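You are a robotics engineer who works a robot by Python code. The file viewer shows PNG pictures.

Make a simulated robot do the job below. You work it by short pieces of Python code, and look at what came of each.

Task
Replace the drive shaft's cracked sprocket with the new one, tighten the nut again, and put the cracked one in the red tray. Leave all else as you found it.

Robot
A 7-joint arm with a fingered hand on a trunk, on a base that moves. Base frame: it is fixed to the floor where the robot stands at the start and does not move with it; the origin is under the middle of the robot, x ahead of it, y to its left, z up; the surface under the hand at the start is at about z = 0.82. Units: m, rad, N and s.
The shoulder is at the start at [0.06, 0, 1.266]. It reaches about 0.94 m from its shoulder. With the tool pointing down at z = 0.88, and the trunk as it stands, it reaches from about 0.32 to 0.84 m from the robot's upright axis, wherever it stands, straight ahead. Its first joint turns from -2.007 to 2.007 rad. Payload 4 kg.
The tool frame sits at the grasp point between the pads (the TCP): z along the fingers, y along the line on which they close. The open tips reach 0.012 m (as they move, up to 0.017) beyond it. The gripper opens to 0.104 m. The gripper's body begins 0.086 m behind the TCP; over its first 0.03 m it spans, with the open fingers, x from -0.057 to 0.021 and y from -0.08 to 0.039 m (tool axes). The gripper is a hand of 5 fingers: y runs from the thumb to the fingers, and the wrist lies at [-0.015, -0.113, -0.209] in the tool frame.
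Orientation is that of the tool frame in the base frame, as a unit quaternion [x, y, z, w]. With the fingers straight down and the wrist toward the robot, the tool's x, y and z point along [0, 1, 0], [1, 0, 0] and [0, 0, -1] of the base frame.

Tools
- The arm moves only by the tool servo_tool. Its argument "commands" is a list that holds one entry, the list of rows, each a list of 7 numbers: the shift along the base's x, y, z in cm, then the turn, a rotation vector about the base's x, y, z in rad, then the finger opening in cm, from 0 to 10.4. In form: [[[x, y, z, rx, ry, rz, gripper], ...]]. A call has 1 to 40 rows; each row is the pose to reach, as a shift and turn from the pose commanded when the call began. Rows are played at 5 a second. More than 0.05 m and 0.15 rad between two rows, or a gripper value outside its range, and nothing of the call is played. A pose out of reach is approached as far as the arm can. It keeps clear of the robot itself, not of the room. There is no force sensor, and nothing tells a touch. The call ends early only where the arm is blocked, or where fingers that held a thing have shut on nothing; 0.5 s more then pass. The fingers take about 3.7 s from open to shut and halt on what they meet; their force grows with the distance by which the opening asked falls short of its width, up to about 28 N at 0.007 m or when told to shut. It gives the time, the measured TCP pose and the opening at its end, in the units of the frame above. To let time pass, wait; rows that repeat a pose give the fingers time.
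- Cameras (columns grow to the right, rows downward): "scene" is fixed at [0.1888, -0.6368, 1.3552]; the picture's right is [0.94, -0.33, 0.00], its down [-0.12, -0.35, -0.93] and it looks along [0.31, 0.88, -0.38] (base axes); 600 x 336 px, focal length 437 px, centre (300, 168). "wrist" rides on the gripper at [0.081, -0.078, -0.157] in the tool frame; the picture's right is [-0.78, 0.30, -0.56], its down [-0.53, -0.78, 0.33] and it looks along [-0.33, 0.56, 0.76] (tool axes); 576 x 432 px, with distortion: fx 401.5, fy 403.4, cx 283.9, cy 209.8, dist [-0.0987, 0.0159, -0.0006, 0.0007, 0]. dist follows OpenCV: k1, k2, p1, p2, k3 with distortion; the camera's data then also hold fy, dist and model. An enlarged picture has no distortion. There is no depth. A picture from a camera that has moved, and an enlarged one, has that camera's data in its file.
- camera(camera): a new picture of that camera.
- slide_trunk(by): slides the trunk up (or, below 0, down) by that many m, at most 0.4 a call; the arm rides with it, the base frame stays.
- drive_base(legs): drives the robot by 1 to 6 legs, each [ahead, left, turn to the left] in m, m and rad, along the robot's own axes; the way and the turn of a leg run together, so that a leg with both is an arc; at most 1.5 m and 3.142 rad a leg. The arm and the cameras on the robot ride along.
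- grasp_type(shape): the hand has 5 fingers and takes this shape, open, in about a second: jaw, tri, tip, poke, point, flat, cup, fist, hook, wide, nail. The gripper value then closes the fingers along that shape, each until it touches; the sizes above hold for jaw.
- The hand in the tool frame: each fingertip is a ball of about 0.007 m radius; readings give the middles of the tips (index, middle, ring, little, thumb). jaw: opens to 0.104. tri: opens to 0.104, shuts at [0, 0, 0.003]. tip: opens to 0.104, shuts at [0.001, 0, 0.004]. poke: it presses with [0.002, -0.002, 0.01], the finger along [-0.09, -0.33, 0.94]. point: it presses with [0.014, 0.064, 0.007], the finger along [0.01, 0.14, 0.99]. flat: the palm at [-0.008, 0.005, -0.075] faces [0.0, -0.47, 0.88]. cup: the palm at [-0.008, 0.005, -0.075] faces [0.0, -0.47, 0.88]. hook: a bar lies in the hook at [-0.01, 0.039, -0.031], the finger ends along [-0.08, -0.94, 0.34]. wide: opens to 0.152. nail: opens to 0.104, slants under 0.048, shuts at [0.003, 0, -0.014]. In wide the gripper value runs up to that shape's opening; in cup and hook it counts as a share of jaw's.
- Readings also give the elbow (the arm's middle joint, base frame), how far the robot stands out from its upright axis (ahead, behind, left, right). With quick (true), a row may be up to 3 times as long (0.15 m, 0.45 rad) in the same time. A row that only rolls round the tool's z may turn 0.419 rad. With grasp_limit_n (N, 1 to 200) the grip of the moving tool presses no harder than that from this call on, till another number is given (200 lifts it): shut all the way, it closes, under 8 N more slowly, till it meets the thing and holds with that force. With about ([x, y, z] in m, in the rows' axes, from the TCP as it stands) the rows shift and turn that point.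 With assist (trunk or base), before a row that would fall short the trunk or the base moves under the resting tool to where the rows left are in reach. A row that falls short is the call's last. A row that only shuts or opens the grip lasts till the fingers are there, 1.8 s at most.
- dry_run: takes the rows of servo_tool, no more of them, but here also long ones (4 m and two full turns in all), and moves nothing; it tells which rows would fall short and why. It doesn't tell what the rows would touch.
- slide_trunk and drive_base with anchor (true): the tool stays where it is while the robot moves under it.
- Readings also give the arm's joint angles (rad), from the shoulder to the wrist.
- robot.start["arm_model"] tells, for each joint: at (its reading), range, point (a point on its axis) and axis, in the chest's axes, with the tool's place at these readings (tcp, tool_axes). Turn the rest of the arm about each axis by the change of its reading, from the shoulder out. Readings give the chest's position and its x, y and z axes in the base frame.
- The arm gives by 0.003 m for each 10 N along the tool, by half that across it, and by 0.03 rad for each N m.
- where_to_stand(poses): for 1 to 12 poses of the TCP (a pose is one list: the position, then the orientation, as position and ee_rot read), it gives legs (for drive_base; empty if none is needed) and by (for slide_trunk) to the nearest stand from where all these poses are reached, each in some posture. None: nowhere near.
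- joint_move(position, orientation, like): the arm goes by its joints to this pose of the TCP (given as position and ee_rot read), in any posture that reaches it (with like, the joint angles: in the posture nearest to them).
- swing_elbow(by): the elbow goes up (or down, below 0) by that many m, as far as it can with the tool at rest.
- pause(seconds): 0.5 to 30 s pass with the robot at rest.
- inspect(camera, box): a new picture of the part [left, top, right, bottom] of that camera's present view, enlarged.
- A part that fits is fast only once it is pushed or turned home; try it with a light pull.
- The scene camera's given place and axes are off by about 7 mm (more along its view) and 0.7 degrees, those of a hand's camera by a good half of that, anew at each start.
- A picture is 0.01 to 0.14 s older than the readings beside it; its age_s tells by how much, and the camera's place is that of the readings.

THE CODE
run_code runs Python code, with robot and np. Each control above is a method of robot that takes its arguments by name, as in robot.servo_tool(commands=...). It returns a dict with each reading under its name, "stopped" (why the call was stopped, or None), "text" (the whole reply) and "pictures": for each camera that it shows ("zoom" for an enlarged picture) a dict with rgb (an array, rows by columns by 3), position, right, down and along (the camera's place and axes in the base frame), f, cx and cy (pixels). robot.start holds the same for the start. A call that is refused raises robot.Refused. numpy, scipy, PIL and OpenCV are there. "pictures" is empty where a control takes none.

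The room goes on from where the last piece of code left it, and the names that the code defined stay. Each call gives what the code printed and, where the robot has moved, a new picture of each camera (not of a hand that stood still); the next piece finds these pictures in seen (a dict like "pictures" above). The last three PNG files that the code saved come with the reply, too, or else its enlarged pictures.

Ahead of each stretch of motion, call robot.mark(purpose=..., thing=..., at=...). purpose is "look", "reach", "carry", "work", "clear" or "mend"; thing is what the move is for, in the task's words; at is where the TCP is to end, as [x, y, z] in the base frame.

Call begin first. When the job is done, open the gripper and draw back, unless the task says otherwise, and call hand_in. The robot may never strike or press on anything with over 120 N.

Request:
begin()

```text
The code runs in /workdir/runs/start0.
t: 0.0
position: [0.4531, -0.1368, 1.2395]
ee_rot: [0.707, 0.707, -0.001, 0.0]
width: 0.1038
shape: jaw
fingertips: [[0.0062, 0.0583, 0.0026], [-0.0115, 0.0592, 0.0037], [-0.0283, 0.0592, -0.0003], [-0.0435, 0.0566, -0.0193], [-0.0002, -0.0594, 0.0025]]
joint angles: [0.426, 0.026, -0.075, 2.04, 0.571, 0.567, -0.908]
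elbow: [0.0675, -0.0007, 1.6143]
trunk travel left (down, up): [-0.846, 0.144]
robot x, y, heading: [0.0024, 0.0019, -0.001]
stands out: [0.529, 0.276, 0.276, 0.276]
chest position: [0.0015, 0.0004, 1.2665]
chest axes: [[1.0, 0.0, -0.0007], [0.0, 1.0, -0.0003], [0.0007, 0.0003, 1.0]]
at 0 s; pictures: scene, wrist
```

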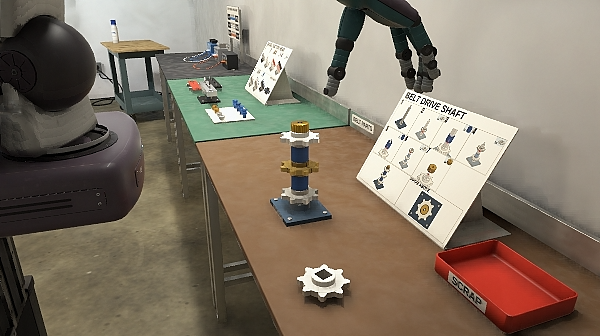

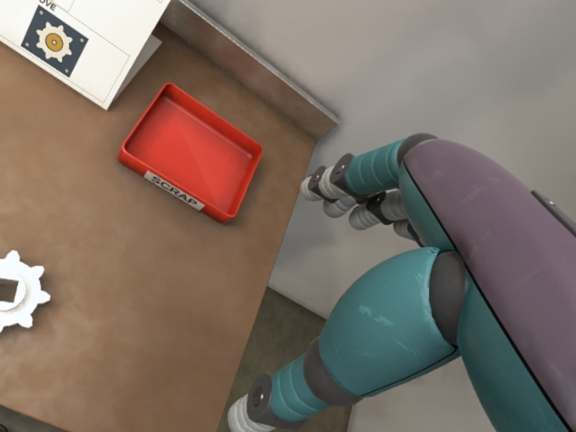

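```python
from PIL import Image
import cv2, json
print(robot.start.keys())
print(robot.start['arm_model'])
def sv(p,name,scale=1):
    im=Image.fromarray(np.asarray(p['rgb']).astype(np.uint8))
    if scale!=1: im=im.resize((int(im.width*scale),int(im.height*scale)),Image.LANCZOS)
    im.save(name)
def insp(cam,box,name=None):
    r=robot.inspect(camera=cam,box=box)
    p=r['pictures']['zoom']
    if name: sv(p,name)
    return p
z1=insp('scene',[240,110,360,235],'a.png')
z2=insp('scene',[350,85,520,250],'b.png')
z3=insp('scene',[285,250,365,310],'c.png')
for z in (z1,z2,z3): print({k:(v if k!='rgb' else v.shape) for k,v in z.items()})
```

```text
dict_keys(['stopped', 'text', 't', 'position', 'ee_rot', 'width', 'shape', 'fingertips', 'joint angles', 'elbow', 'trunk travel left (down, up)', 'robot x, y, heading', 'stands out', 'chest position', 'chest axes', 'pictures', 'arm_model'])
{'at': [0.42621, 0.02548, -0.07435, 2.03994, 0.5709, 0.56706, -0.90722], 'range': [[-1.95477, 1.95477], [-0.31416, 2.70526], [-2.56563, 2.56563], [0.03491, 2.6529], [-2.86234, 2.86234], [-2.00713, 2.00713], [-3.00197, 3.00197]], 'point': [[0.0592, -0.0003, -0.0998], [0.0591, -0.0004, 0.0002], [0.0614, -0.0015, 0.1051], [0.0669, -0.0042, 0.35], [0.1534, -0.0515, 0.2969], [0.3372, -0.1522, 0.1841], [0.3794, -0.1522, 0.1282]], 'axis': [[0.0007, 0.0003, -1.0], [0.4135, 0.9105, 0.0006], [0.0224, -0.0108, 0.9997], [0.4799, 0.8773, -0.0013], [0.7722, -0.4231, -0.4741], [0.6289, 0.6158, 0.4747], [0.6024, 0.0002, -0.7982]], 'slides': [False, False, False, False, False, False, False], 'tcp': [0.4508, -0.1372, -0.025], 'tool_axes': [[0.0, 1.0, 0.0003], [1.0, 0.0, 0.0007], [0.0007, 0.0003, -1.0]]}
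{'position': array([ 0.1888, -0.6368,  1.3552]), 'right': array([ 0.9441, -0.3298,  0.    ]), 'down': array([-0.1238, -0.3544, -0.9269]), 'along': array([ 0.3057,  0.875 , -0.3754]), 'f': 1173.5, 'cx': 300.0, 'cy': 155.9, 'age_s': 0.037, 'rgb': (336, 600, 3)}
{'position': array([ 0.1888, -0.6368,  1.3552]), 'right': array([ 0.9441, -0.3298,  0.    ]), 'down': array([-0.1238, -0.3544, -0.9269]), 'along': array([ 0.3057,  0.875 , -0.3754]), 'f': 889.0, 'cx': 25.1, 'cy': 169.0, 'age_s': 0.037, 'rgb': (336, 600, 3)}
{'position': array([ 0.1888, -0.6368,  1.3552]), 'right': array([ 0.9441, -0.3298,  0.    ]), 'down': array([-0.1238, -0.3544, -0.9269]), 'along': array([ 0.3057,  0.875 , -0.3754]), 'f': 2444.8, 'cx': 160.0, 'cy': -459.2, 'age_s': 0.037, 'rgb': (336, 600, 3)}
at 0 s; pictures: a.png, b.png, c.png
```

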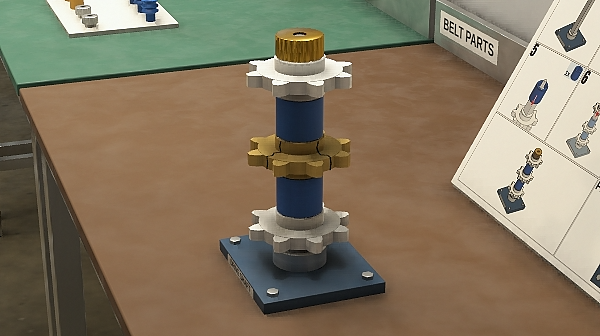

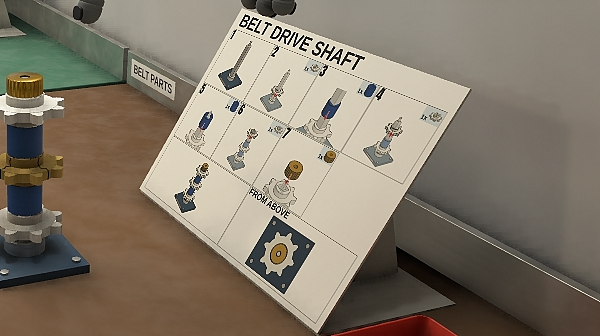

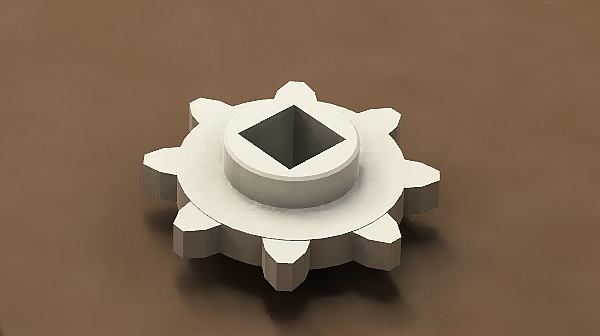

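```python
def mosaic(cam,boxes,name,cols=2):
    ps=[insp(cam,b) for b in boxes]
    ims=[np.asarray(p['rgb']) for p in ps]
    while len(ims)%cols: ims.append(np.zeros_like(ims[0]))
    Image.fromarray(np.vstack([np.hstack(ims[i:i+cols]) for i in range(0,len(ims),cols)]).astype(np.uint8)).save(name)
    return ps
st=mosaic('scene',[[250,108,350,164],[250,145,350,201],[250,178,350,234]],'a.png',1)
bd=mosaic('scene',[[380,98,460,143],[420,110,520,166],[365,130,445,175],[400,145,490,195],[355,160,435,205],[395,180,485,230]],'b.png',2)
for z in st: print(z['f'],z['cx'],z['cy'])
```

```text
2619.4 300.0 360.0
2619.4 300.0 138.0
2619.4 300.0 -60.0
at 0 s; pictures: a.png, b.png
```

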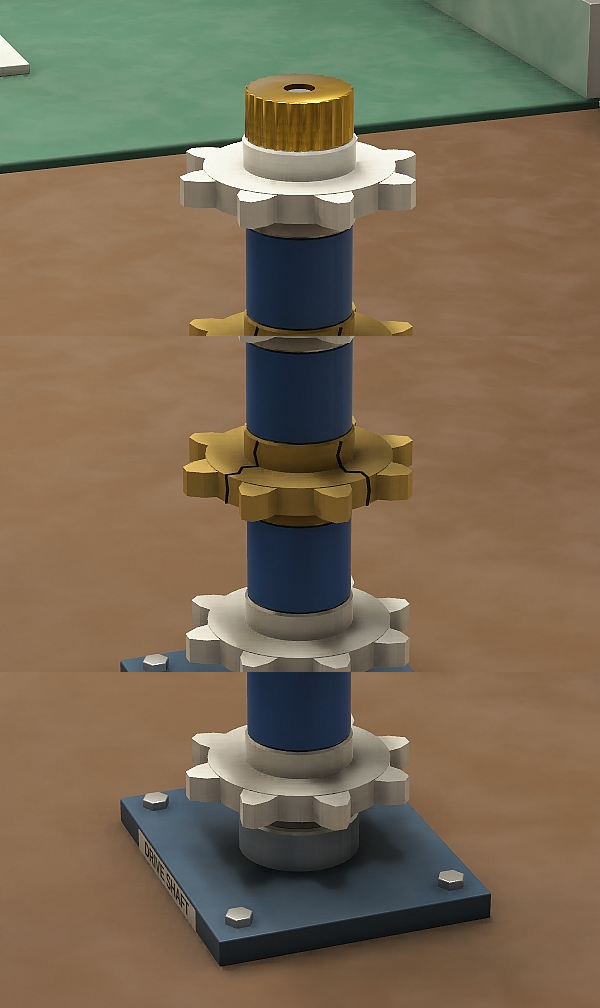

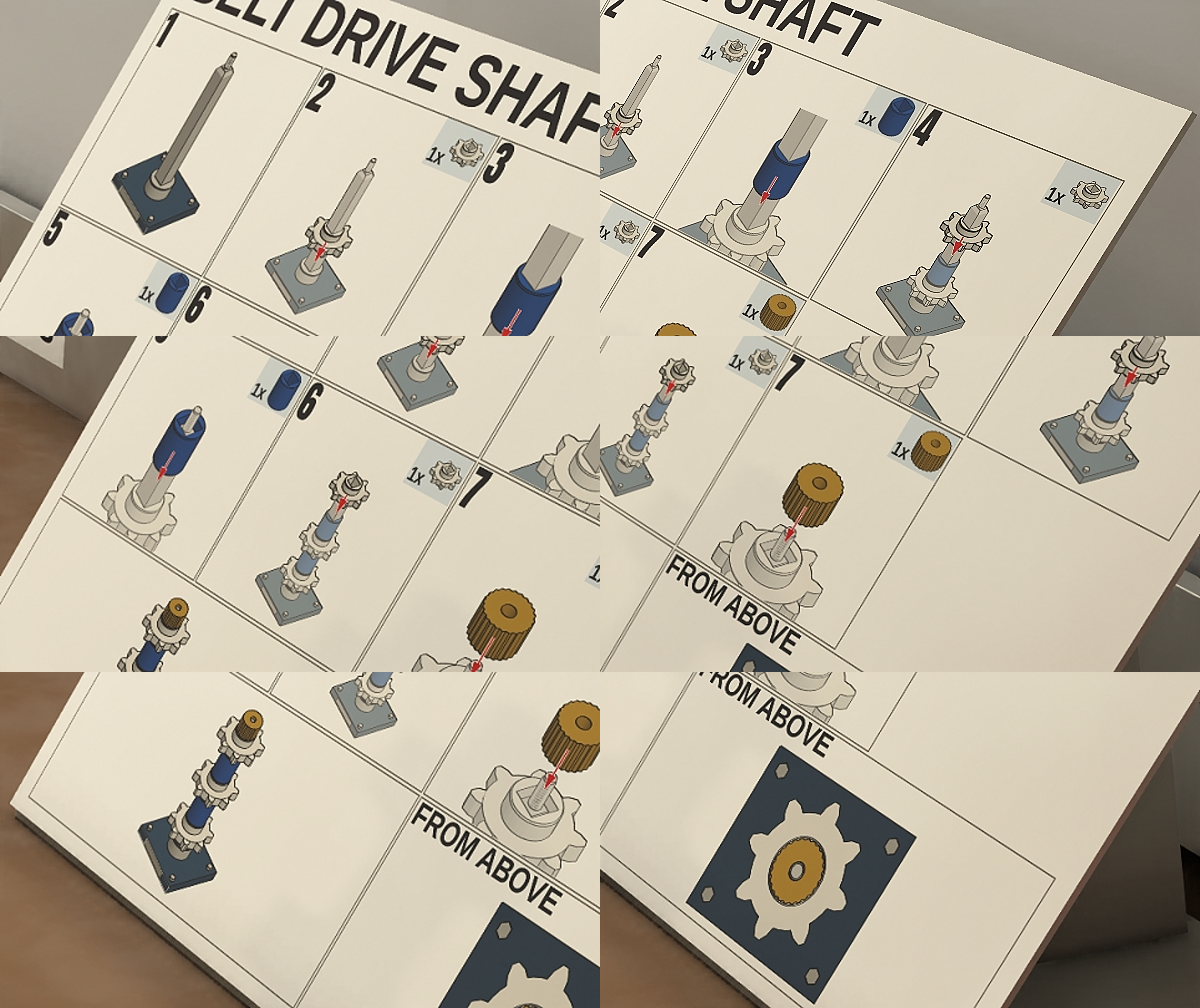

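```python
from scipy.spatial.transform import Rotation as Rot
np.set_printoptions(precision=4,suppress=True,linewidth=150)
def ray(p,u,v):
    if 'dist' in p and p['dist'] is not None:
        K=np.array([[p['f'],0,p['cx']],[0,p.get('fy',p['f']),p['cy']],[0,0,1]])
        xy=cv2.undistortPoints(np.array([[[u,v]]],float),K,np.array(p['dist'],float))[0,0]
    else:
        xy=[(u-p['cx'])/p['f'],(v-p['cy'])/p['f']]
    d=np.array(p['right'])*xy[0]+np.array(p['down'])*xy[1]+np.array(p['along'])
    return np.array(p['position']),d/np.linalg.norm(d)
def onz(p,u,v,z):
    o,d=ray(p,u,v); return o+d*(z-o[2])/d[2]
def proj(p,X):
    X=np.atleast_2d(X)-np.array(p['position'])
    c=np.stack([X@np.array(p['right']),X@np.array(p['down']),X@np.array(p['along'])],1)
    x=c[:,0]/c[:,2]; y=c[:,1]/c[:,2]
    if 'dist' in p and p['dist'] is not None:
        k1,k2,p1,p2,k3=p['dist']; r2=x*x+y*y; s=1+k1*r2+k2*r2*r2+k3*r2**3
        x,y=x*s+2*p1*x*y+p2*(r2+2*x*x), y*s+p1*(r2+2*y*y)+2*p2*x*y
    return np.stack([p['f']*x+p['cx'],p.get('fy',p['f'])*y+p['cy']],1)
def tri(rs):
    A=np.zeros((3,3));b=np.zeros(3)
    for o,d in rs:
        M=np.eye(3)-np.outer(d,d);A+=M;b+=M@o
    X=np.linalg.solve(A,b)
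    return X,[np.linalg.norm(np.cross(X-o,d)) for o,d in rs]
S0=robot.start['pictures']['scene'];W0=robot.start['pictures']['wrist']
print({k:v for k,v in W0.items() if k!='rgb'})
# base plate corners
for (u,v,z) in [(221,966-672,.82),(490,917-672,.82),(121,820-672,.82),(220,941-672,.83),(491,893-672,.83),(120,798-672,.83)]:
    print(onz(st[2],u,v,z))
print('new',onz(z3,292,137,.85))
a=insp('scene',[420,225,590,336],'a.png'); b=insp('wrist',[100,70,290,230],'b.png'); c=insp('wrist',[0,235,140,345],'c.png')
tr_s,tr_w,nw_w=a,b,c
print(b['rgb'].shape)
```

```text
{'position': array([ 0.3752, -0.055 ,  1.3976]), 'right': array([ 0.2953, -0.776 ,  0.5574]), 'down': array([-0.7763, -0.5349, -0.3336]), 'along': array([ 0.557 , -0.3341, -0.7603]), 'f': 401.5, 'cx': 283.9, 'cy': 209.8, 'fy': 403.4, 'dist': array([-0.0987,  0.0159, -0.0006,  0.0007,  0.    ]), 'model': 'radial', 'age_s': 0.024}
[0.4673 0.258  0.82  ]
[0.5872 0.2599 0.82  ]
[0.4646 0.3995 0.82  ]
[0.4679 0.2608 0.83  ]
[0.5884 0.2624 0.83  ]
[0.465  0.4018 0.83  ]
new [0.463  0.0106 0.85  ]
(435, 576, 3)
at 0 s; pictures: a.png, b.png, c.png
```

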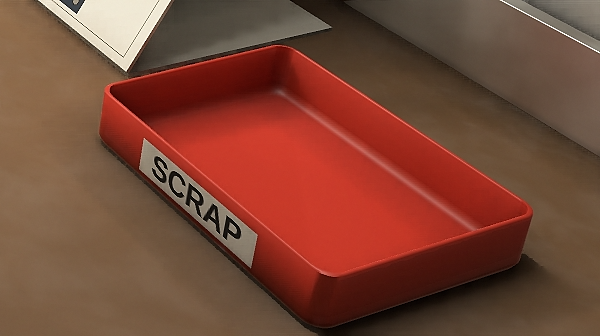

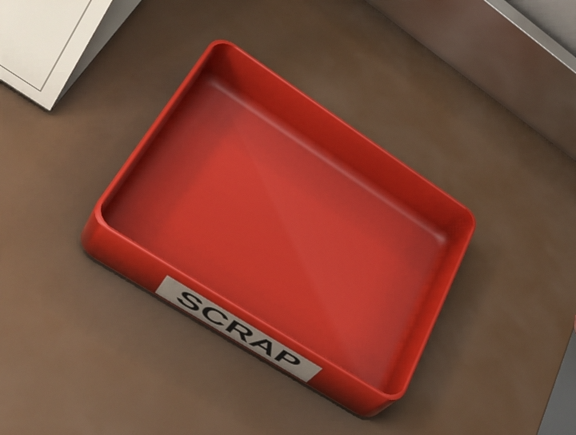

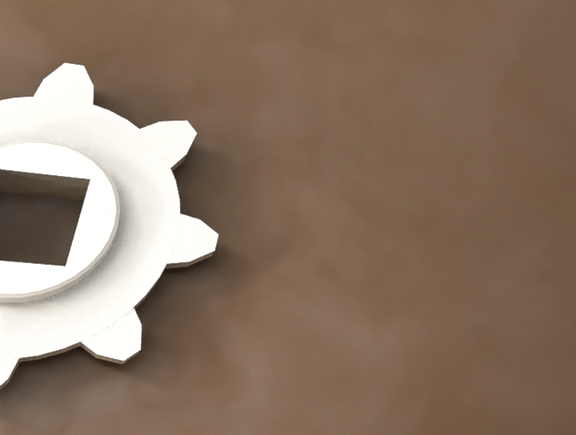

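```python
print(tri([ray(z3,346,139),ray(nw_w,89.5,180)]))
print(tri([ray(z3,290,170),ray(nw_w,66,266)]))
print('board corner',tri([ray(tr_s,127,72),ray(tr_w,48,110)]))
print('label',tri([ray(tr_s,144,138),ray(tr_w,166,276)]),tri([ray(tr_s,139,168),ray(tr_w,155,292)]))
print('label',tri([ray(tr_s,258,235),ray(tr_w,322,368)]),tri([ray(tr_s,250,268),ray(tr_w,307,382)]))
print('rim',tri([ray(tr_s,106,88),ray(tr_w,96,213)]),tri([ray(tr_s,331,275),ray(tr_w,397,398)]),tri([ray(tr_s,531,211),ray(tr_w,475,218)]),tri([ray(tr_s,280,45),ray(tr_w,219,40)]))
for z in (.845,.85,.855):
    print(z,[onz(z3,u,v,z) for u,v in [(294,105),(346,139),(290,170),(239,133)]])
# table edge
for u,v in [(196,143),(282,335)]: print('edge',onz(S0,u,v,.82))
for u,v in [(0,405),(70,430),(220,430),(268,287),(317,140)]: print('edge w',onz(W0,u,v,.82))
for u,v in [(354,178),(443,248)]: print('board',onz(S0,u,v,.82))
bd=mosaic('scene',[[434,125,474,160],[376,136,406,164],[462,122,478,138],[392,110,410,134]],'b.png',2)
```

```text
(array([ 0.4708, -0.0092,  0.8604]), [np.float64(0.0032294581464284017), np.float64(0.00322945814642837)])
(array([ 0.4469, -0.0184,  0.8603]), [np.float64(0.003153138491057226), np.float64(0.0031531384910572727)])
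board corner (array([0.7593, 0.0399, 0.8265]), [np.float64(0.0024906453795387703), np.float64(0.0024906453795386294)])
label (array([ 0.6919, -0.0643,  0.8545]), [np.float64(0.0023149007084728116), np.float64(0.002314900708472843)]) (array([ 0.6919, -0.0644,  0.8317]), [np.float64(0.0019428525009350267), np.float64(0.0019428525009350483)])
label (array([ 0.6948, -0.165 ,  0.8553]), [np.float64(0.00151194036931891), np.float64(0.0015119403693186501)]) (array([ 0.6938, -0.1653,  0.8325]), [np.float64(0.0011136320270080042), np.float64(0.001113632027007813)])
rim (array([ 0.6971, -0.0163,  0.8613]), [np.float64(0.0018503420504147859), np.float64(0.0018503420504146905)]) (array([ 0.7008, -0.212 ,  0.8632]), [np.float64(0.001598904388882515), np.float64(0.0015989043888829059)]) (array([ 0.8521, -0.2074,  0.8636]), [np.float64(9.137840218699424e-05), np.float64(9.137840218677011e-05)]) (array([ 0.8462, -0.0121,  0.8627]), [np.float64(0.0004105208596567963), np.float64(0.00041052085965692463)])
0.845 [array([0.4735, 0.0343, 0.845 ]), array([0.483 , 0.0098, 0.845 ]), array([ 0.4581, -0.    ,  0.845 ]), array([0.4492, 0.0253, 0.845 ])]
0.85 [array([0.4707, 0.0277, 0.85  ]), array([0.4801, 0.0035, 0.85  ]), array([ 0.4554, -0.0063,  0.85  ]), array([0.4467, 0.0188, 0.85  ])]
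0.855 [array([0.4679, 0.0211, 0.855 ]), array([ 0.4772, -0.0029,  0.855 ]), array([ 0.4528, -0.0125,  0.855 ]), array([0.4441, 0.0123, 0.855 ])]
edge [0.3348 0.9802 0.82  ]
edge [ 0.3497 -0.0847  0.82  ]
edge w [ 0.3433 -0.0637  0.82  ]
edge w [ 0.3473 -0.1481  0.82  ]
edge w [ 0.414  -0.3371  0.82  ]
edge w [ 0.6454 -0.332   0.82  ]
edge w [ 1.0055 -0.3238  0.82  ]
board [0.755  0.4779 0.82  ]
board [0.7701 0.0523 0.82  ]
at 0 s; pictures: b.png
```

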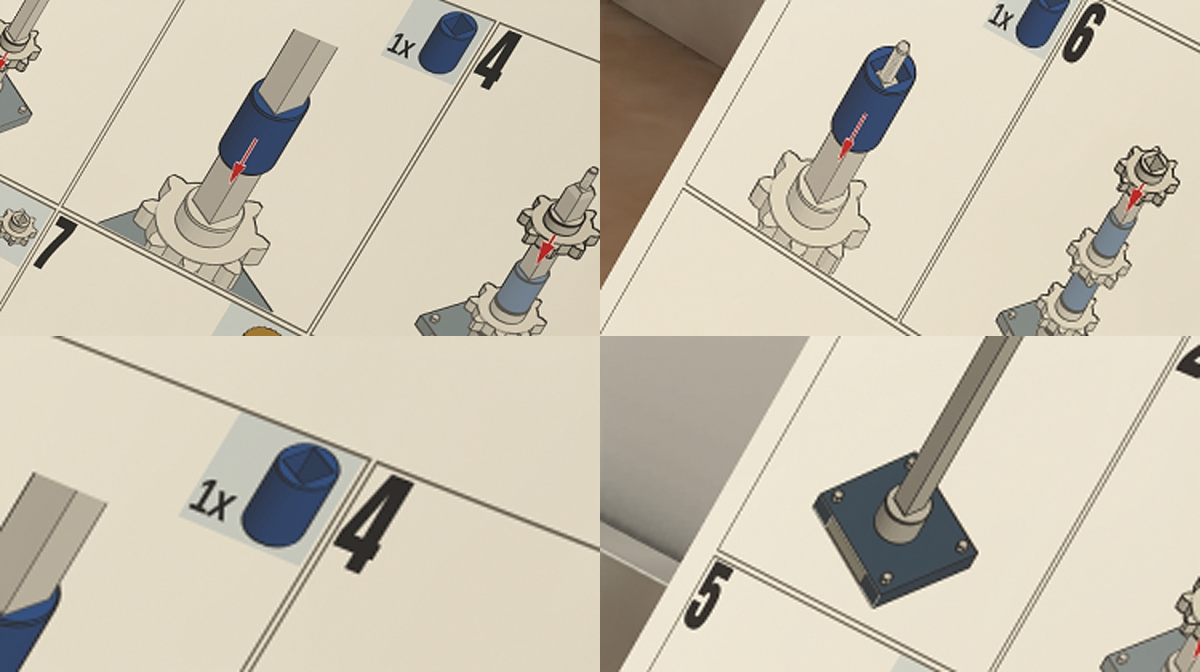

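```python
from scipy.optimize import least_squares
zt=.822
cs=[onz(st[2],u,v,zt+.011) for u,v in [(491,893-672),(120,798-672)]]
C=(cs[0]+cs[1])/2; print(C)
bolts=[onz(st[2],u,v-672,zt+.011+.004) for u,v in [(155,798),(238,912),(451,877)]];print(bolts,(bolts[0]+bolts[2])/2)
def hgt(p,u,v,C,r=0):
    o,d=ray(p,u,v); h=C[:2]-o[:2]; L=np.linalg.norm(h)-r; h/=np.linalg.norm(h)
    return o+d*L/(d[:2]@h)
print('nut top',hgt(st[0],298,88,C))
def wid(p,u1,u2,v): return np.linalg.norm(hgt(p,u1,v,C)-hgt(p,u2,v,C))
print('nut d',wid(st[0],245,354,100),'hub',wid(st[0],242,357,155),'tips',wid(st[0],180,416,178),'root',wid(st[0],203,395,168),'sp',wid(st[0],246,353,260))
for n,p,v,r in [('nut bottom',st[0],151,.021),('disc top',st[0],182,.0225),('disc top rim',st[0],195,.038),('disc bottom',st[0],224,.038),('sp top',st[0],238,.022),('sp bottom',st[0],330,.022),('crack disc top',st[1],488-336,.038),('crack disc bot',st[1],514-336,.038),('sp1 top',st[1],527-336,.022),('sp1 bot',st[1],613-336,.022),('s1 bottom',st[2],834-672,.022),('collar bot',st[2],871-672,.025)]:
    print(n,hgt(p,299,v,C,r))
tips=[(297,82),(396,112),(440,176),(388,239),(286,263),(179,228),(144,159),(196,101)]
T=np.array([onz(z3,u,v,.848) for u,v in tips]);c=T.mean(0);print(c,np.linalg.norm(T-c,axis=1),np.degrees(np.arctan2(*(T-c)[:,1::-1].T)))
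H=np.array([onz(z3,u,v,.859) for u,v in [(294,105),(346,139),(290,170),(239,133)]]);c=H.mean(0);print(c,np.linalg.norm(H-c,axis=1),np.degrees(np.arctan2(*(H-c)[:,1::-1].T)))
a=insp('scene',[310,0,490,100],'a.png')
sv(W0,'b.png',2)
```

```text
[0.5248 0.3265 0.833 ]
[array([0.4761, 0.3828, 0.837 ]), array([0.4785, 0.2695, 0.837 ]), array([0.5727, 0.269 , 0.837 ])] [0.5244 0.3259 0.837 ]
nut top [0.5245 0.3266 1.0603]
nut d 0.04403623564997001 hub 0.04684322231553332 tips 0.09646289530846933 root 0.07836047248750565 sp 0.044281407182587496
nut bottom [0.518  0.3067 1.0404]
disc top [0.5175 0.3052 1.0279]
disc top rim [0.5124 0.2906 1.0276]
disc bottom [0.5124 0.2906 1.0155]
sp top [0.5177 0.3057 1.004 ]
sp bottom [0.5177 0.3057 0.9641]
crack disc top [0.5124 0.2906 0.9513]
crack disc bot [0.5124 0.2906 0.9398]
sp1 top [0.5176 0.3057 0.9272]
sp1 bot [0.5176 0.3057 0.8879]
s1 bottom [0.5176 0.3057 0.8489]
collar bot [0.5166 0.3029 0.8328]
[ 0.4572 -0.0025  0.848 ] [0.0501 0.0499 0.0503 0.0481 0.05   0.0498 0.0499 0.0496] [  65.2846   20.2122  -24.5996  -71.1116 -113.7691 -158.9657  155.3329  110.1875]
[ 0.4584 -0.0006  0.859 ] [0.0181 0.0181 0.0185 0.018 ] [  65.9296  -23.8463 -114.3929  154.6211]
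at 0 s; pictures: a.png, b.png
```

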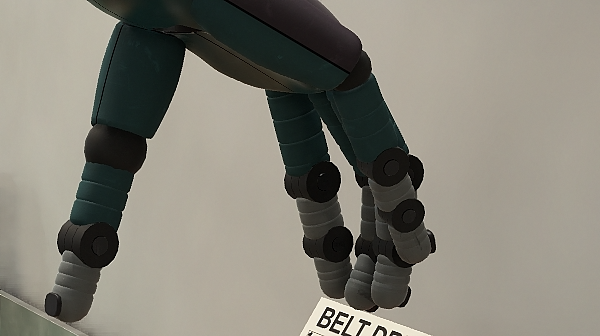

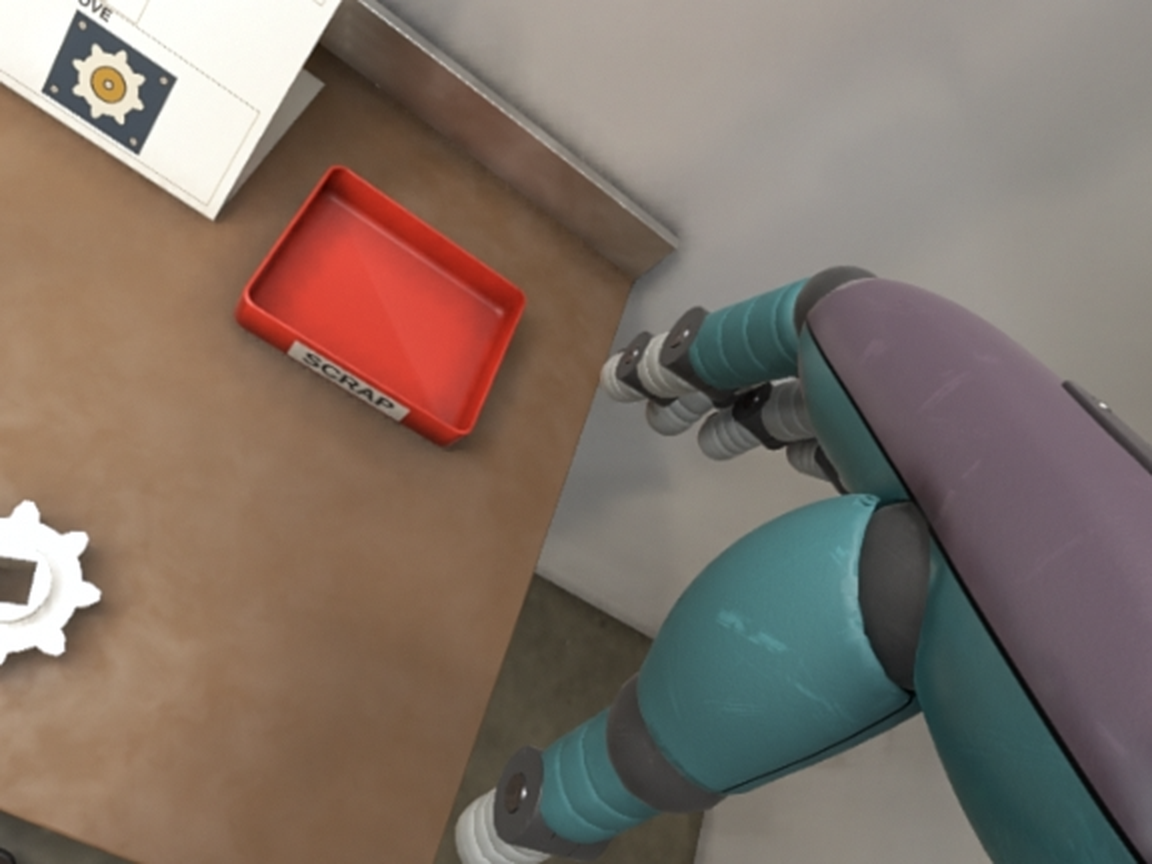

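```python
R0=np.array([[0,1,0],[1,0,0],[0,0,-1.]]).T
def Rz(a): return Rot.from_rotvec([0,0,np.radians(a)]).as_matrix()
def Rt(psi,tilt=0): return Rz(psi)@R0@Rot.from_rotvec([0,np.radians(tilt),0]).as_matrix()
cur={'p':np.array(robot.start['position']),'R':Rot.from_quat(robot.start['ee_rot']).as_matrix(),'g':10.4}
def row(p,R,g):
    return [float(x) for x in list((np.array(p)-cur['p'])*100)+list(Rot.from_matrix(R@cur['R'].T).as_rotvec())+[g]]
for sgn in (1,-1):
    rows=[[*((np.array([.525,.326,1.12])-cur['p'])*100),0,0,0,7]]+[[*((np.array([.525,.326,1.054])-cur['p'])*100),0,0,np.radians(sgn*a),7] for a in range(0,330,15)]
    r=robot.dry_run(commands=[[[float(x) for x in q] for q in rows]])
    print(r['text']);print(r.keys())
```

```text
would fall short: row 17, 18, 19, 20, 21, 22, 23 (row 17: joint 6, 7 at its end (1 is at the shoulder); short by 0.002 m and 0.07 rad; another posture of the arm reaches the last pose; with assist the robot looks for a place from which the rows are in reach)
fingertips at the last pose, as now bent (base frame): [[0.569, 0.289, 1.052], [0.558, 0.276, 1.051], [0.546, 0.264, 1.055], [0.534, 0.255, 1.074], [0.482, 0.368, 1.053]]
dict_keys(['stopped', 'text', 'would fall short', 'fingertips at the last pose, as now bent (base frame)', 'pictures'])
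would fall short: row 12, 13, 14, 15, 16, 17, 18, 19, 20, 21, 22, 23 (row 12: joint 6, 7 at its end (1 is at the shoulder); short by 0.002 m and 0.07 rad; another posture of the arm reaches the last pose; with assist the robot looks for a place from which the rows are in reach)
fingertips at the last pose, as now bent (base frame): [[0.56, 0.371, 1.052], [0.573, 0.36, 1.051], [0.585, 0.348, 1.055], [0.594, 0.336, 1.074], [0.482, 0.284, 1.053]]
dict_keys(['stopped', 'text', 'would fall short', 'fingertips at the last pose, as now bent (base frame)', 'pictures'])
at 0 s; pictures: scene, wrist
```

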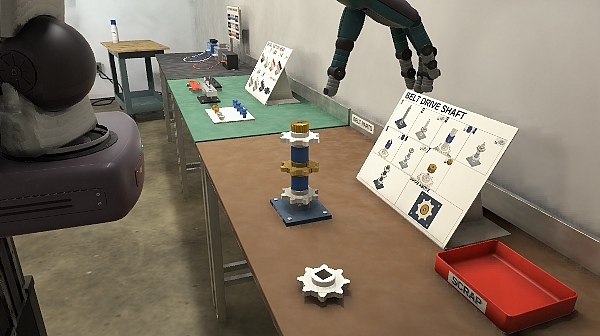

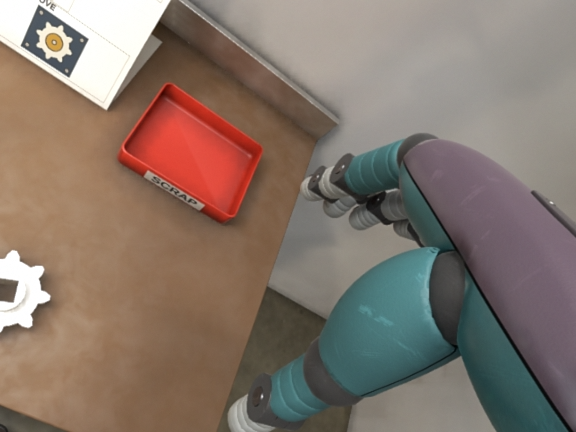

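```python
from scipy.spatial.transform import Slerp
log=[];views=[]
def meas(r): return np.array(r['position']),Rot.from_quat(r['ee_rot']).as_matrix()
def report(r):
    p,R=meas(r)
    print('t',r['t'],'stop',r['stopped'],'pos',p,'err mm',(p-cur['p'])*1000,'rot err deg',np.degrees(Rot.from_matrix(R@cur['R'].T).as_rotvec()),'w',r['width'])
    print(' tips',r['fingertips'],'q',r['joint angles'],'trunk',r['trunk travel left (down, up)'])
def play(poses,**kw):
    global last
    for i in range(0,len(poses),40):
        ch=poses[i:i+40]
        r=robot.servo_tool(commands=[[row(*q) for q in ch]],**kw)
        last=r
        if r['stopped']:
            print('STOPPED',r['text']); p,R=meas(r); cur.update(p=p,R=R); return r
        cur.update(p=np.array(ch[-1][0],float),R=ch[-1][1],g=ch[-1][2])
    log.append((dict(cur),r)); report(r); return r
def path(wps,dp=.035,da=.12,smooth=0,start=None):
    # wps: (p,R,g[,dp]); constant-pace rows with eased ends, corners rounded if smooth
    s=start or (cur['p'],cur['R'],cur['g'])
    P=[np.array(s[0],float)];Rs=[s[1]];G=[s[2]];T=[0]
    for w in wps:
        p=P[-1] if w[0] is None else np.array(w[0],float); R=Rs[-1] if w[1] is None else w[1]; g=G[-1] if w[2] is None else w[2]
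        d=w[3] if len(w)>3 else dp
        T.append(T[-1]+max(np.linalg.norm(p-P[-1])/d,Rot.from_matrix(R@Rs[-1].T).magnitude()/da,1e-3));P.append(p);Rs.append(R);G.append(g)
    n=max(1,int(np.ceil(T[-1]-1e-6)));ts=np.linspace(0,T[-1],n+1);ts[-1]=T[-1]
    P=np.array(P);ps=np.stack([np.interp(ts,T,P[:,k]) for k in range(3)],1)
    for _ in range(smooth): ps[1:-1]=(ps[:-2]+2*ps[1:-1]+ps[2:])/4
    rs=Slerp(T,Rot.from_matrix(np.array(Rs)))(ts).as_matrix();gs=np.interp(ts,T,G)
    return [(ps[i],rs[i],float(gs[i])) for i in range(1,n+1)]
def go(wps,dp=.035,da=.12,smooth=0,**kw): return play(path(wps,dp,da,smooth),**kw)
robot.mark(purpose='reach',thing='nut',at=[.525,.326,1.054])
r=robot.grasp_type(shape='tri');print(r['text'])
r=go([([.523,.322,1.16],Rt(-20),7.5)],dp=.04)
v1=dict(r=r,w=r['pictures']['wrist'],s=r['pictures']['scene'])
```

```text
t: 0.9
position: [0.4526, -0.1371, 1.2391]
ee_rot: [0.707, 0.707, -0.001, -0.001]
width: 0.102
shape: tri
fingertips: [[0.009, 0.058, 0.003], [-0.0088, 0.0595, 0.0035], [-0.026, -0.0081, -0.0495], [-0.0371, -0.0095, -0.0559], [-0.0002, -0.0594, 0.0025]]
joint angles: [0.426, 0.026, -0.075, 2.04, 0.571, 0.567, -0.908]
elbow: [0.0675, -0.0007, 1.6143]
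trunk travel left (down, up): [-0.846, 0.144]
robot x, y, heading: [0.0024, 0.0019, -0.001]
stands out: [0.528, 0.276, 0.276, 0.276]
chest position: [0.0015, 0.0004, 1.2665]
chest axes: [[1.0, 0.0, -0.0007], [0.0, 1.0, -0.0003], [0.0007, 0.0003, 1.0]]
t 4.6 stop None pos [0.5241 0.3229 1.1607] err mm [1.1 0.9 0.7] rot err deg [ 0.3192 -0.0563  0.0497] w 0.0731
 tips [[0.0092, 0.0449, 0.0041], [-0.0085, 0.0443, 0.0037], [-0.0248, -0.0074, -0.055], [-0.0368, -0.0078, -0.062], [0.0002, -0.0457, 0.0028]] q [-0.557, 0.606, 0.312, 1.545, -0.979, 0.962, 1.712] trunk [-0.846, 0.144]
Traceback (most recent call last):
  File "code7", line 36, in <module>
    v1=dict(r=r,w=r['pictures']['wrist'],s=r['pictures']['scene'])
                  ~~~~~~~~~~~~~^^^^^^^^^
KeyError: 'wrist'
at 5 s; pictures: scene, wrist
```

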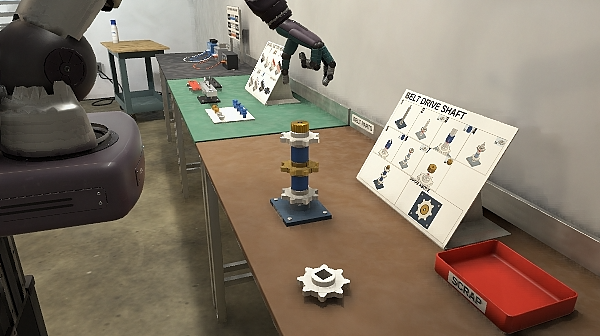

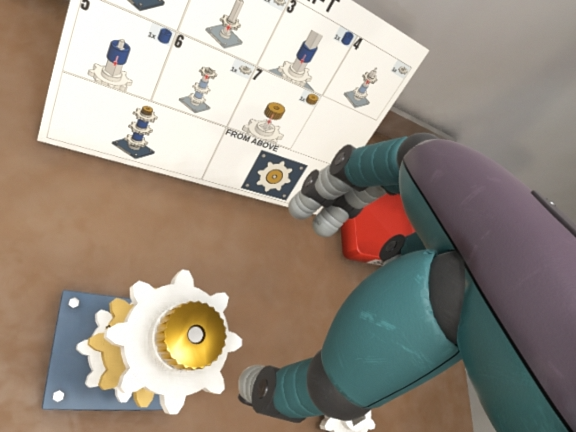

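```python
def shot(cam,box=None,name=None):
    if box is None:
        r=robot.camera(camera=cam);p=dict(r['pictures'][cam])
    else:
        r=robot.inspect(camera=cam,box=[int(b) for b in box]);p=dict(r['pictures']['zoom'])
    p['cam']=cam
    rr=r if 'position' in r else last
    p['tp'],p['tR']=meas(rr);p['tips']=np.array(rr['fingertips']);p['cmd']=dict(cur)
    if name: sv(p,name,2)
    return p
A1=shot('wrist',[30,255,262,429],'a.png')
A2=shot('wrist',None)
A3=shot('scene',[255,35,355,91],'b.png')
print({k:v for k,v in A1.items() if k!='rgb'})
print(robot.camera(camera='wrist').keys())
print(proj(A3,A3['tp']+A3['tips']@A3['tR'].T)*2)
```

```text
{'position': array([0.477 , 0.4247, 1.3181]), 'right': array([ 0.0132, -0.8329,  0.5533]), 'down': array([-0.9126, -0.2362, -0.3338]), 'along': array([ 0.4087, -0.5005, -0.7632]), 'f': 919.0, 'cx': 626.1, 'cy': -103.1, 'age_s': 0.035, 'cam': 'wrist', 'tp': array([0.5241, 0.3229, 1.1607]), 'tR': array([[ 0.3412,  0.94  ,  0.001 ],
       [ 0.94  , -0.3412,  0.0056],
       [ 0.0056, -0.001 , -1.    ]]), 'tips': array([[ 0.0092,  0.0449,  0.0041],
       [-0.0085,  0.0443,  0.0037],
       [-0.0248, -0.0074, -0.055 ],
       [-0.0368, -0.0078, -0.062 ],
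       [ 0.0002, -0.0457,  0.0028]]), 'cmd': {'p': array([0.523, 0.322, 1.16 ]), 'R': array([[ 0.342 ,  0.9397,  0.    ],
       [ 0.9397, -0.342 ,  0.    ],
       [ 0.    ,  0.    , -1.    ]]), 'g': 7.5}}
dict_keys(['stopped', 'text', 'taken', 'pictures'])
[[770.3104 569.4908]
 [769.8516 585.7354]
 [499.0016 286.5977]
 [495.4637 257.3461]
 [304.8401 570.4827]]
at 5 s; pictures: a.png, b.png
```

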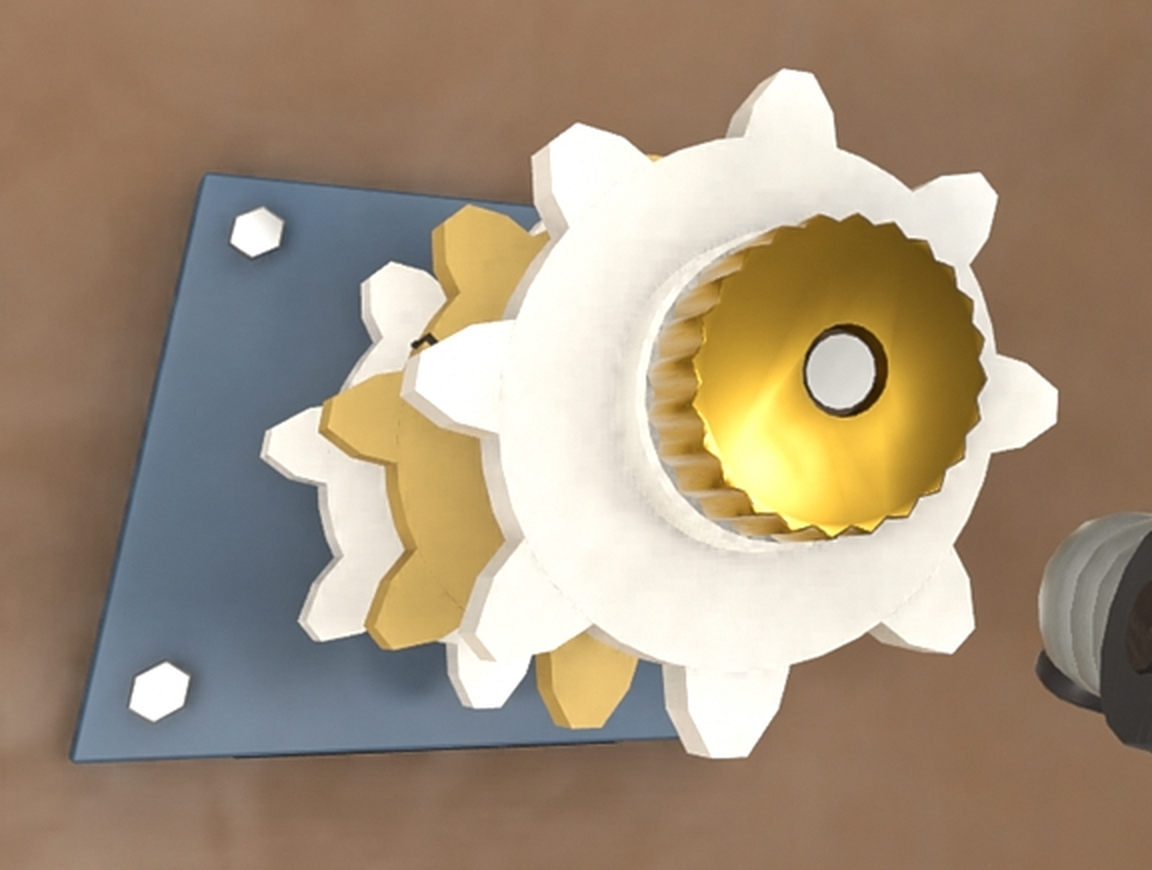

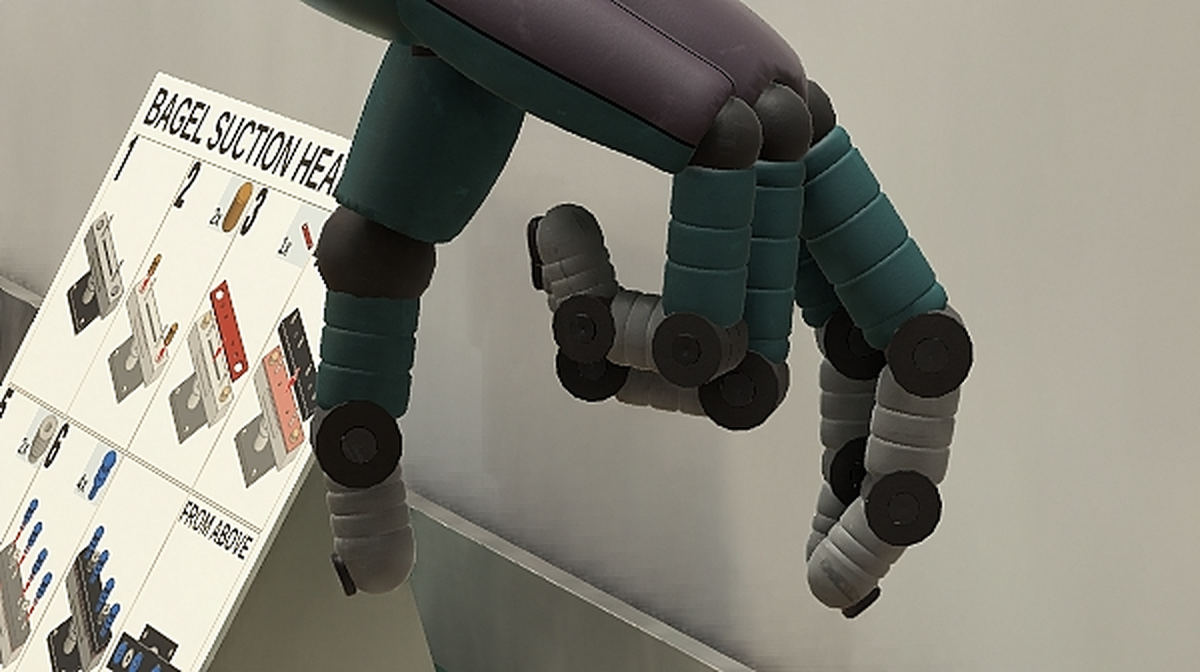

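```python
obs=[]  # (pic,u,v,fn(params)->X,sigma_px)
par={'cx':.515,'cy':.33,'yaw':0.,'znut':1.06,'zd3':1.028,'pitch':.076,'rt':.05,'zb':.837,'bx':.048,'by':.057,'zp':.833,'px':.06,'py':.07,'pyaw':0.,
     'nx':.455,'ny':0.,'nz':.859,'nyaw':np.radians(20.5),'rh':.018,'hub':.012}
pri={'hub':(.012,.001)}
for k in range(3):
    par[f'st{k}']=0;par[f'sr{k}']=0;par[f'wt{k}']=0;par[f'wr{k}']=0
    pri[f'st{k}']=(0,.006);pri[f'sr{k}']=(0,.01);pri[f'wt{k}']=(0,.003);pri[f'wr{k}']=(0,.005)
def fix(p,P=None):
    P=P or par; q=dict(p)
    if p['cam']=='scene':
        t=np.array([P[f'st{k}'] for k in range(3)]);w=np.array([P[f'sr{k}'] for k in range(3)])
    else:
        t=p['tR']@np.array([P[f'wt{k}'] for k in range(3)]);w=p['tR']@np.array([P[f'wr{k}'] for k in range(3)])
        if 'vid' in p:
            t=t+np.array([P[f"{p['vid']}t{k}"] for k in range(3)]);w=w+np.array([P[f"{p['vid']}r{k}"] for k in range(3)])
    M=Rot.from_rotvec(w).as_matrix()
    q['position']=np.array(p['position'])+t
    for k in('right','down','along'): q[k]=M@np.array(p[k])
    return q
def newview(vid,*ps):
    for p in ps: p['vid']=vid
    for k in range(3):
        par[f'{vid}t{k}']=0;par[f'{vid}r{k}']=0;pri[f'{vid}t{k}']=(0,.0004);pri[f'{vid}r{k}']=(0,.0012)
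def tooth(i,lev=0): return lambda P:np.array([P['cx']+P['rt']*np.cos(P['yaw']+i*np.pi/4),P['cy']+P['rt']*np.sin(P['yaw']+i*np.pi/4),P['zd3']-lev*P['pitch']])
def plate(sx,sy,b):
    def f(P):
        x,y,z=(P['bx'],P['by'],P['zb']) if b else (P['px'],P['py'],P['zp']);c,s=np.cos(P['pyaw']),np.sin(P['pyaw'])
        return np.array([P['cx']+c*sx*x-s*sy*y,P['cy']+s*sx*x+c*sy*y,z])
    return f
nuttop=lambda P:np.array([P['cx'],P['cy'],P['znut']])
def ntooth(i): return lambda P:np.array([P['nx']+P['rt']*np.cos(P['nyaw']+i*np.pi/4),P['ny']+P['rt']*np.sin(P['nyaw']+i*np.pi/4),P['nz']-P['hub']])
def nhole(i): return lambda P:np.array([P['nx']+P['rh']*np.cos(P['nyaw']+i*np.pi/4),P['ny']+P['rh']*np.sin(P['nyaw']+i*np.pi/4),P['nz']])
def const(X): return lambda P:X
def free(name,X0):
    for k in range(3): par[f'{name}{k}']=X0[k]
    return lambda P:np.array([P[f'{name}{k}'] for k in range(3)])
for p in st+[z3,tr_s,S0]: p['cam']='scene'
for p in (tr_w,nw_w,W0): p['cam']='wrist';p['tp'],p['tR']=meas(robot.start)
newview('v0',tr_w,nw_w,W0);newview('v1',A1,A2)
def add(p,u,v,f,s=1.,sc=1): obs.append((p,(u+.5)/sc-.5,(v+.5)/sc-.5,f,s))
add(A1,846,370,nuttop,.7,2);add(st[0],298,87,nuttop)
for i,(u,v) in enumerate([(798,70),(564,133),(417,372),(483,650),(728,757),(963,641),(1058,405),(989,183)]): add(A1,u,v,tooth(i),1,2)
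add(A1,458,213,tooth(1,1),1.5,2);add(A1,332,414,tooth(2,1),1.5,2);add(A1,381,270,tooth(1,2),1.5,2);add(A1,271,441,tooth(2,2),1.5,2)
add(A1,258,231,plate(1,1,1),1,2);add(A1,160,691,plate(-1,1,1),1,2);add(A1,207,174,plate(1,1,0),1.5,2);add(A1,77,759,plate(-1,1,0),1.5,2)
for (u,v),s in zip([(155,798),(238,912),(451,877)],[(-1,1),(-1,-1),(1,-1)]): add(st[2],u,v-672,plate(*s,1))
for (u,v),s in zip([(120,798),(220,941),(491,893)],[(-1,1),(-1,-1),(1,-1)]): add(st[2],u,v-672,plate(*s,0),1.5)
for (u,v),i in zip(tips,[1,0,-1,-2,-3,-4,3,2]): add(z3,u,v,ntooth(i),1.5)
for (u,v),i in zip([(294,105),(346,139),(290,170),(239,133)],[1,-1,-3,3]): add(z3,u,v,nhole(i))
add(nw_w,89.5,180,nhole(-1));add(nw_w,66,266,nhole(-3))
for (u,v),i in zip([(74,64),(192,127),(217,243),(133,356)],[0,-1,-2,-3]): add(nw_w,u,v,ntooth(i),1.5)
for n,(a,b) in enumerate([((144,138),(166,276)),((258,235),(322,368))]):
    f=free(f'lab{n}',tri([ray(tr_s,*a),ray(tr_w,*b)])[0]);add(tr_s,*a,f);add(tr_w,*b,f)
tw=A3['tp']+A3['tips']@A3['tR'].T
add(A3,374,554,const(tw[4]),3,2);add(A3,845,572,const(tw[1]),3,2)
def solve(show=True):
    ks=list(par)
    def res(x):
        P=dict(zip(ks,x));cache={};o=[]
        for p,u,v,f,s in obs:
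            if id(p) not in cache: cache[id(p)]=fix(p,P)
            o+=list((proj(cache[id(p)],f(P))[0]-[u,v])/s)
        return np.array(o+[(P[k]-m)/s for k,(m,s) in pri.items()])
    sol=least_squares(res,[par[k] for k in ks],x_scale=.001,loss='soft_l1')
    par.update(zip(ks,sol.x));sd=np.sqrt(np.diag(np.linalg.pinv(sol.jac.T@sol.jac)))
    if show:
        print('; '.join(f'{k}={par[k]:.4f}±{s:.4f}' for k,s in zip(ks,sd) if not k.startswith(('v','lab'))))
        print('res',np.round(np.linalg.norm(sol.fun[:2*len(obs)].reshape(-1,2),axis=1),1))
solve()
```

```text
cx=0.5100±0.0014; cy=0.3274±0.0027; yaw=0.0253±0.0050; znut=1.0588±0.0012; zd3=1.0257±0.0015; pitch=0.0765±0.0014; rt=0.0505±0.0004; zb=0.8353±0.0021; bx=0.0473±0.0003; by=0.0576±0.0006; zp=0.8315±0.0021; px=0.0597±0.0005; py=0.0700±0.0007; pyaw=0.0264±0.0044; nx=0.4498±0.0015; ny=0.0058±0.0032; nz=0.8532±0.0037; nyaw=0.3694±0.0046; rh=0.0182±0.0002; hub=0.0127±0.0003; st0=-0.0030±0.0037; sr0=-0.0008±0.0031; wt0=0.0014±0.0031; wr0=0.0056±0.0020; st1=-0.0008±0.0050; sr1=0.0007±0.0022; wt1=0.0015±0.0014; wr1=0.0081±0.0025; st2=-0.0015±0.0036; sr2=0.0112±0.0032; wt2=0.0026±0.0018; wr2=-0.0059±0.0043
res [0.1 0.1 0.4 0.8 0.5 1.4 0.9 0.3 0.7 0.4 0.7 0.8 0.4 0.2 0.1 0.6 0.1 0.5 0.6 2.  0.4 0.5 0.5 0.9 0.1 0.5 0.3 5.4 0.7 0.4 0.4 0.4 0.3 0.4 0.7 0.7 0.4
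 0.3 0.8 0.2 0.3 0.7 0.1 0.1 0.3 0.3 0.7 0.5]
at 5 s; pictures: none, as the robot has not moved
```

```python
robot.mark(purpose='reach',thing='nut',at=[.510,.3275,1.053])
r=go([([.510,.3275,1.085],Rt(-110),7.0)],da=.13)
B1=shot('wrist',[170,170,402,344],'a.png')
B3=shot('scene',[250,85,350,141],'b.png')
print(proj(fix(B3),B3['tp']+B3['tips']@B3['tR'].T)*2)
print(proj(fix(B1),[nuttop(par)]+[tooth(i)(par) for i in range(8)])*2)
```

```text
t 7.7 stop None pos [0.5077 0.3284 1.0866] err mm [-2.3  0.9  1.6] rot err deg [-0.3584 -0.0532  0.077 ] w 0.0687
 tips [[0.0089, 0.0418, 0.0045], [-0.0085, 0.0425, 0.0034], [-0.0248, -0.0074, -0.055], [-0.0368, -0.0078, -0.062], [0.0004, -0.0434, 0.0021]] q [-0.691, 1.124, 0.145, 0.808, -0.4, 1.817, 2.737] trunk [-0.846, 0.144]
[[624.47   392.5685]
 [533.7863 387.7054]
 [457.4043  32.3372]
 [395.9825  -3.6807]
 [591.0162 272.5271]]
[[ 434.4663  615.5505]
 [-132.4296  617.4495]
 [ -35.3389  980.575 ]
 [ 272.4107 1132.3039]
 [ 547.3749  991.163 ]
 [ 641.1615  702.4657]
 [ 547.465   425.5705]
 [ 316.6818  271.9464]
 [  37.7946  327.8733]]
at 8 s; pictures: scene, wrist, a.png, b.png
```

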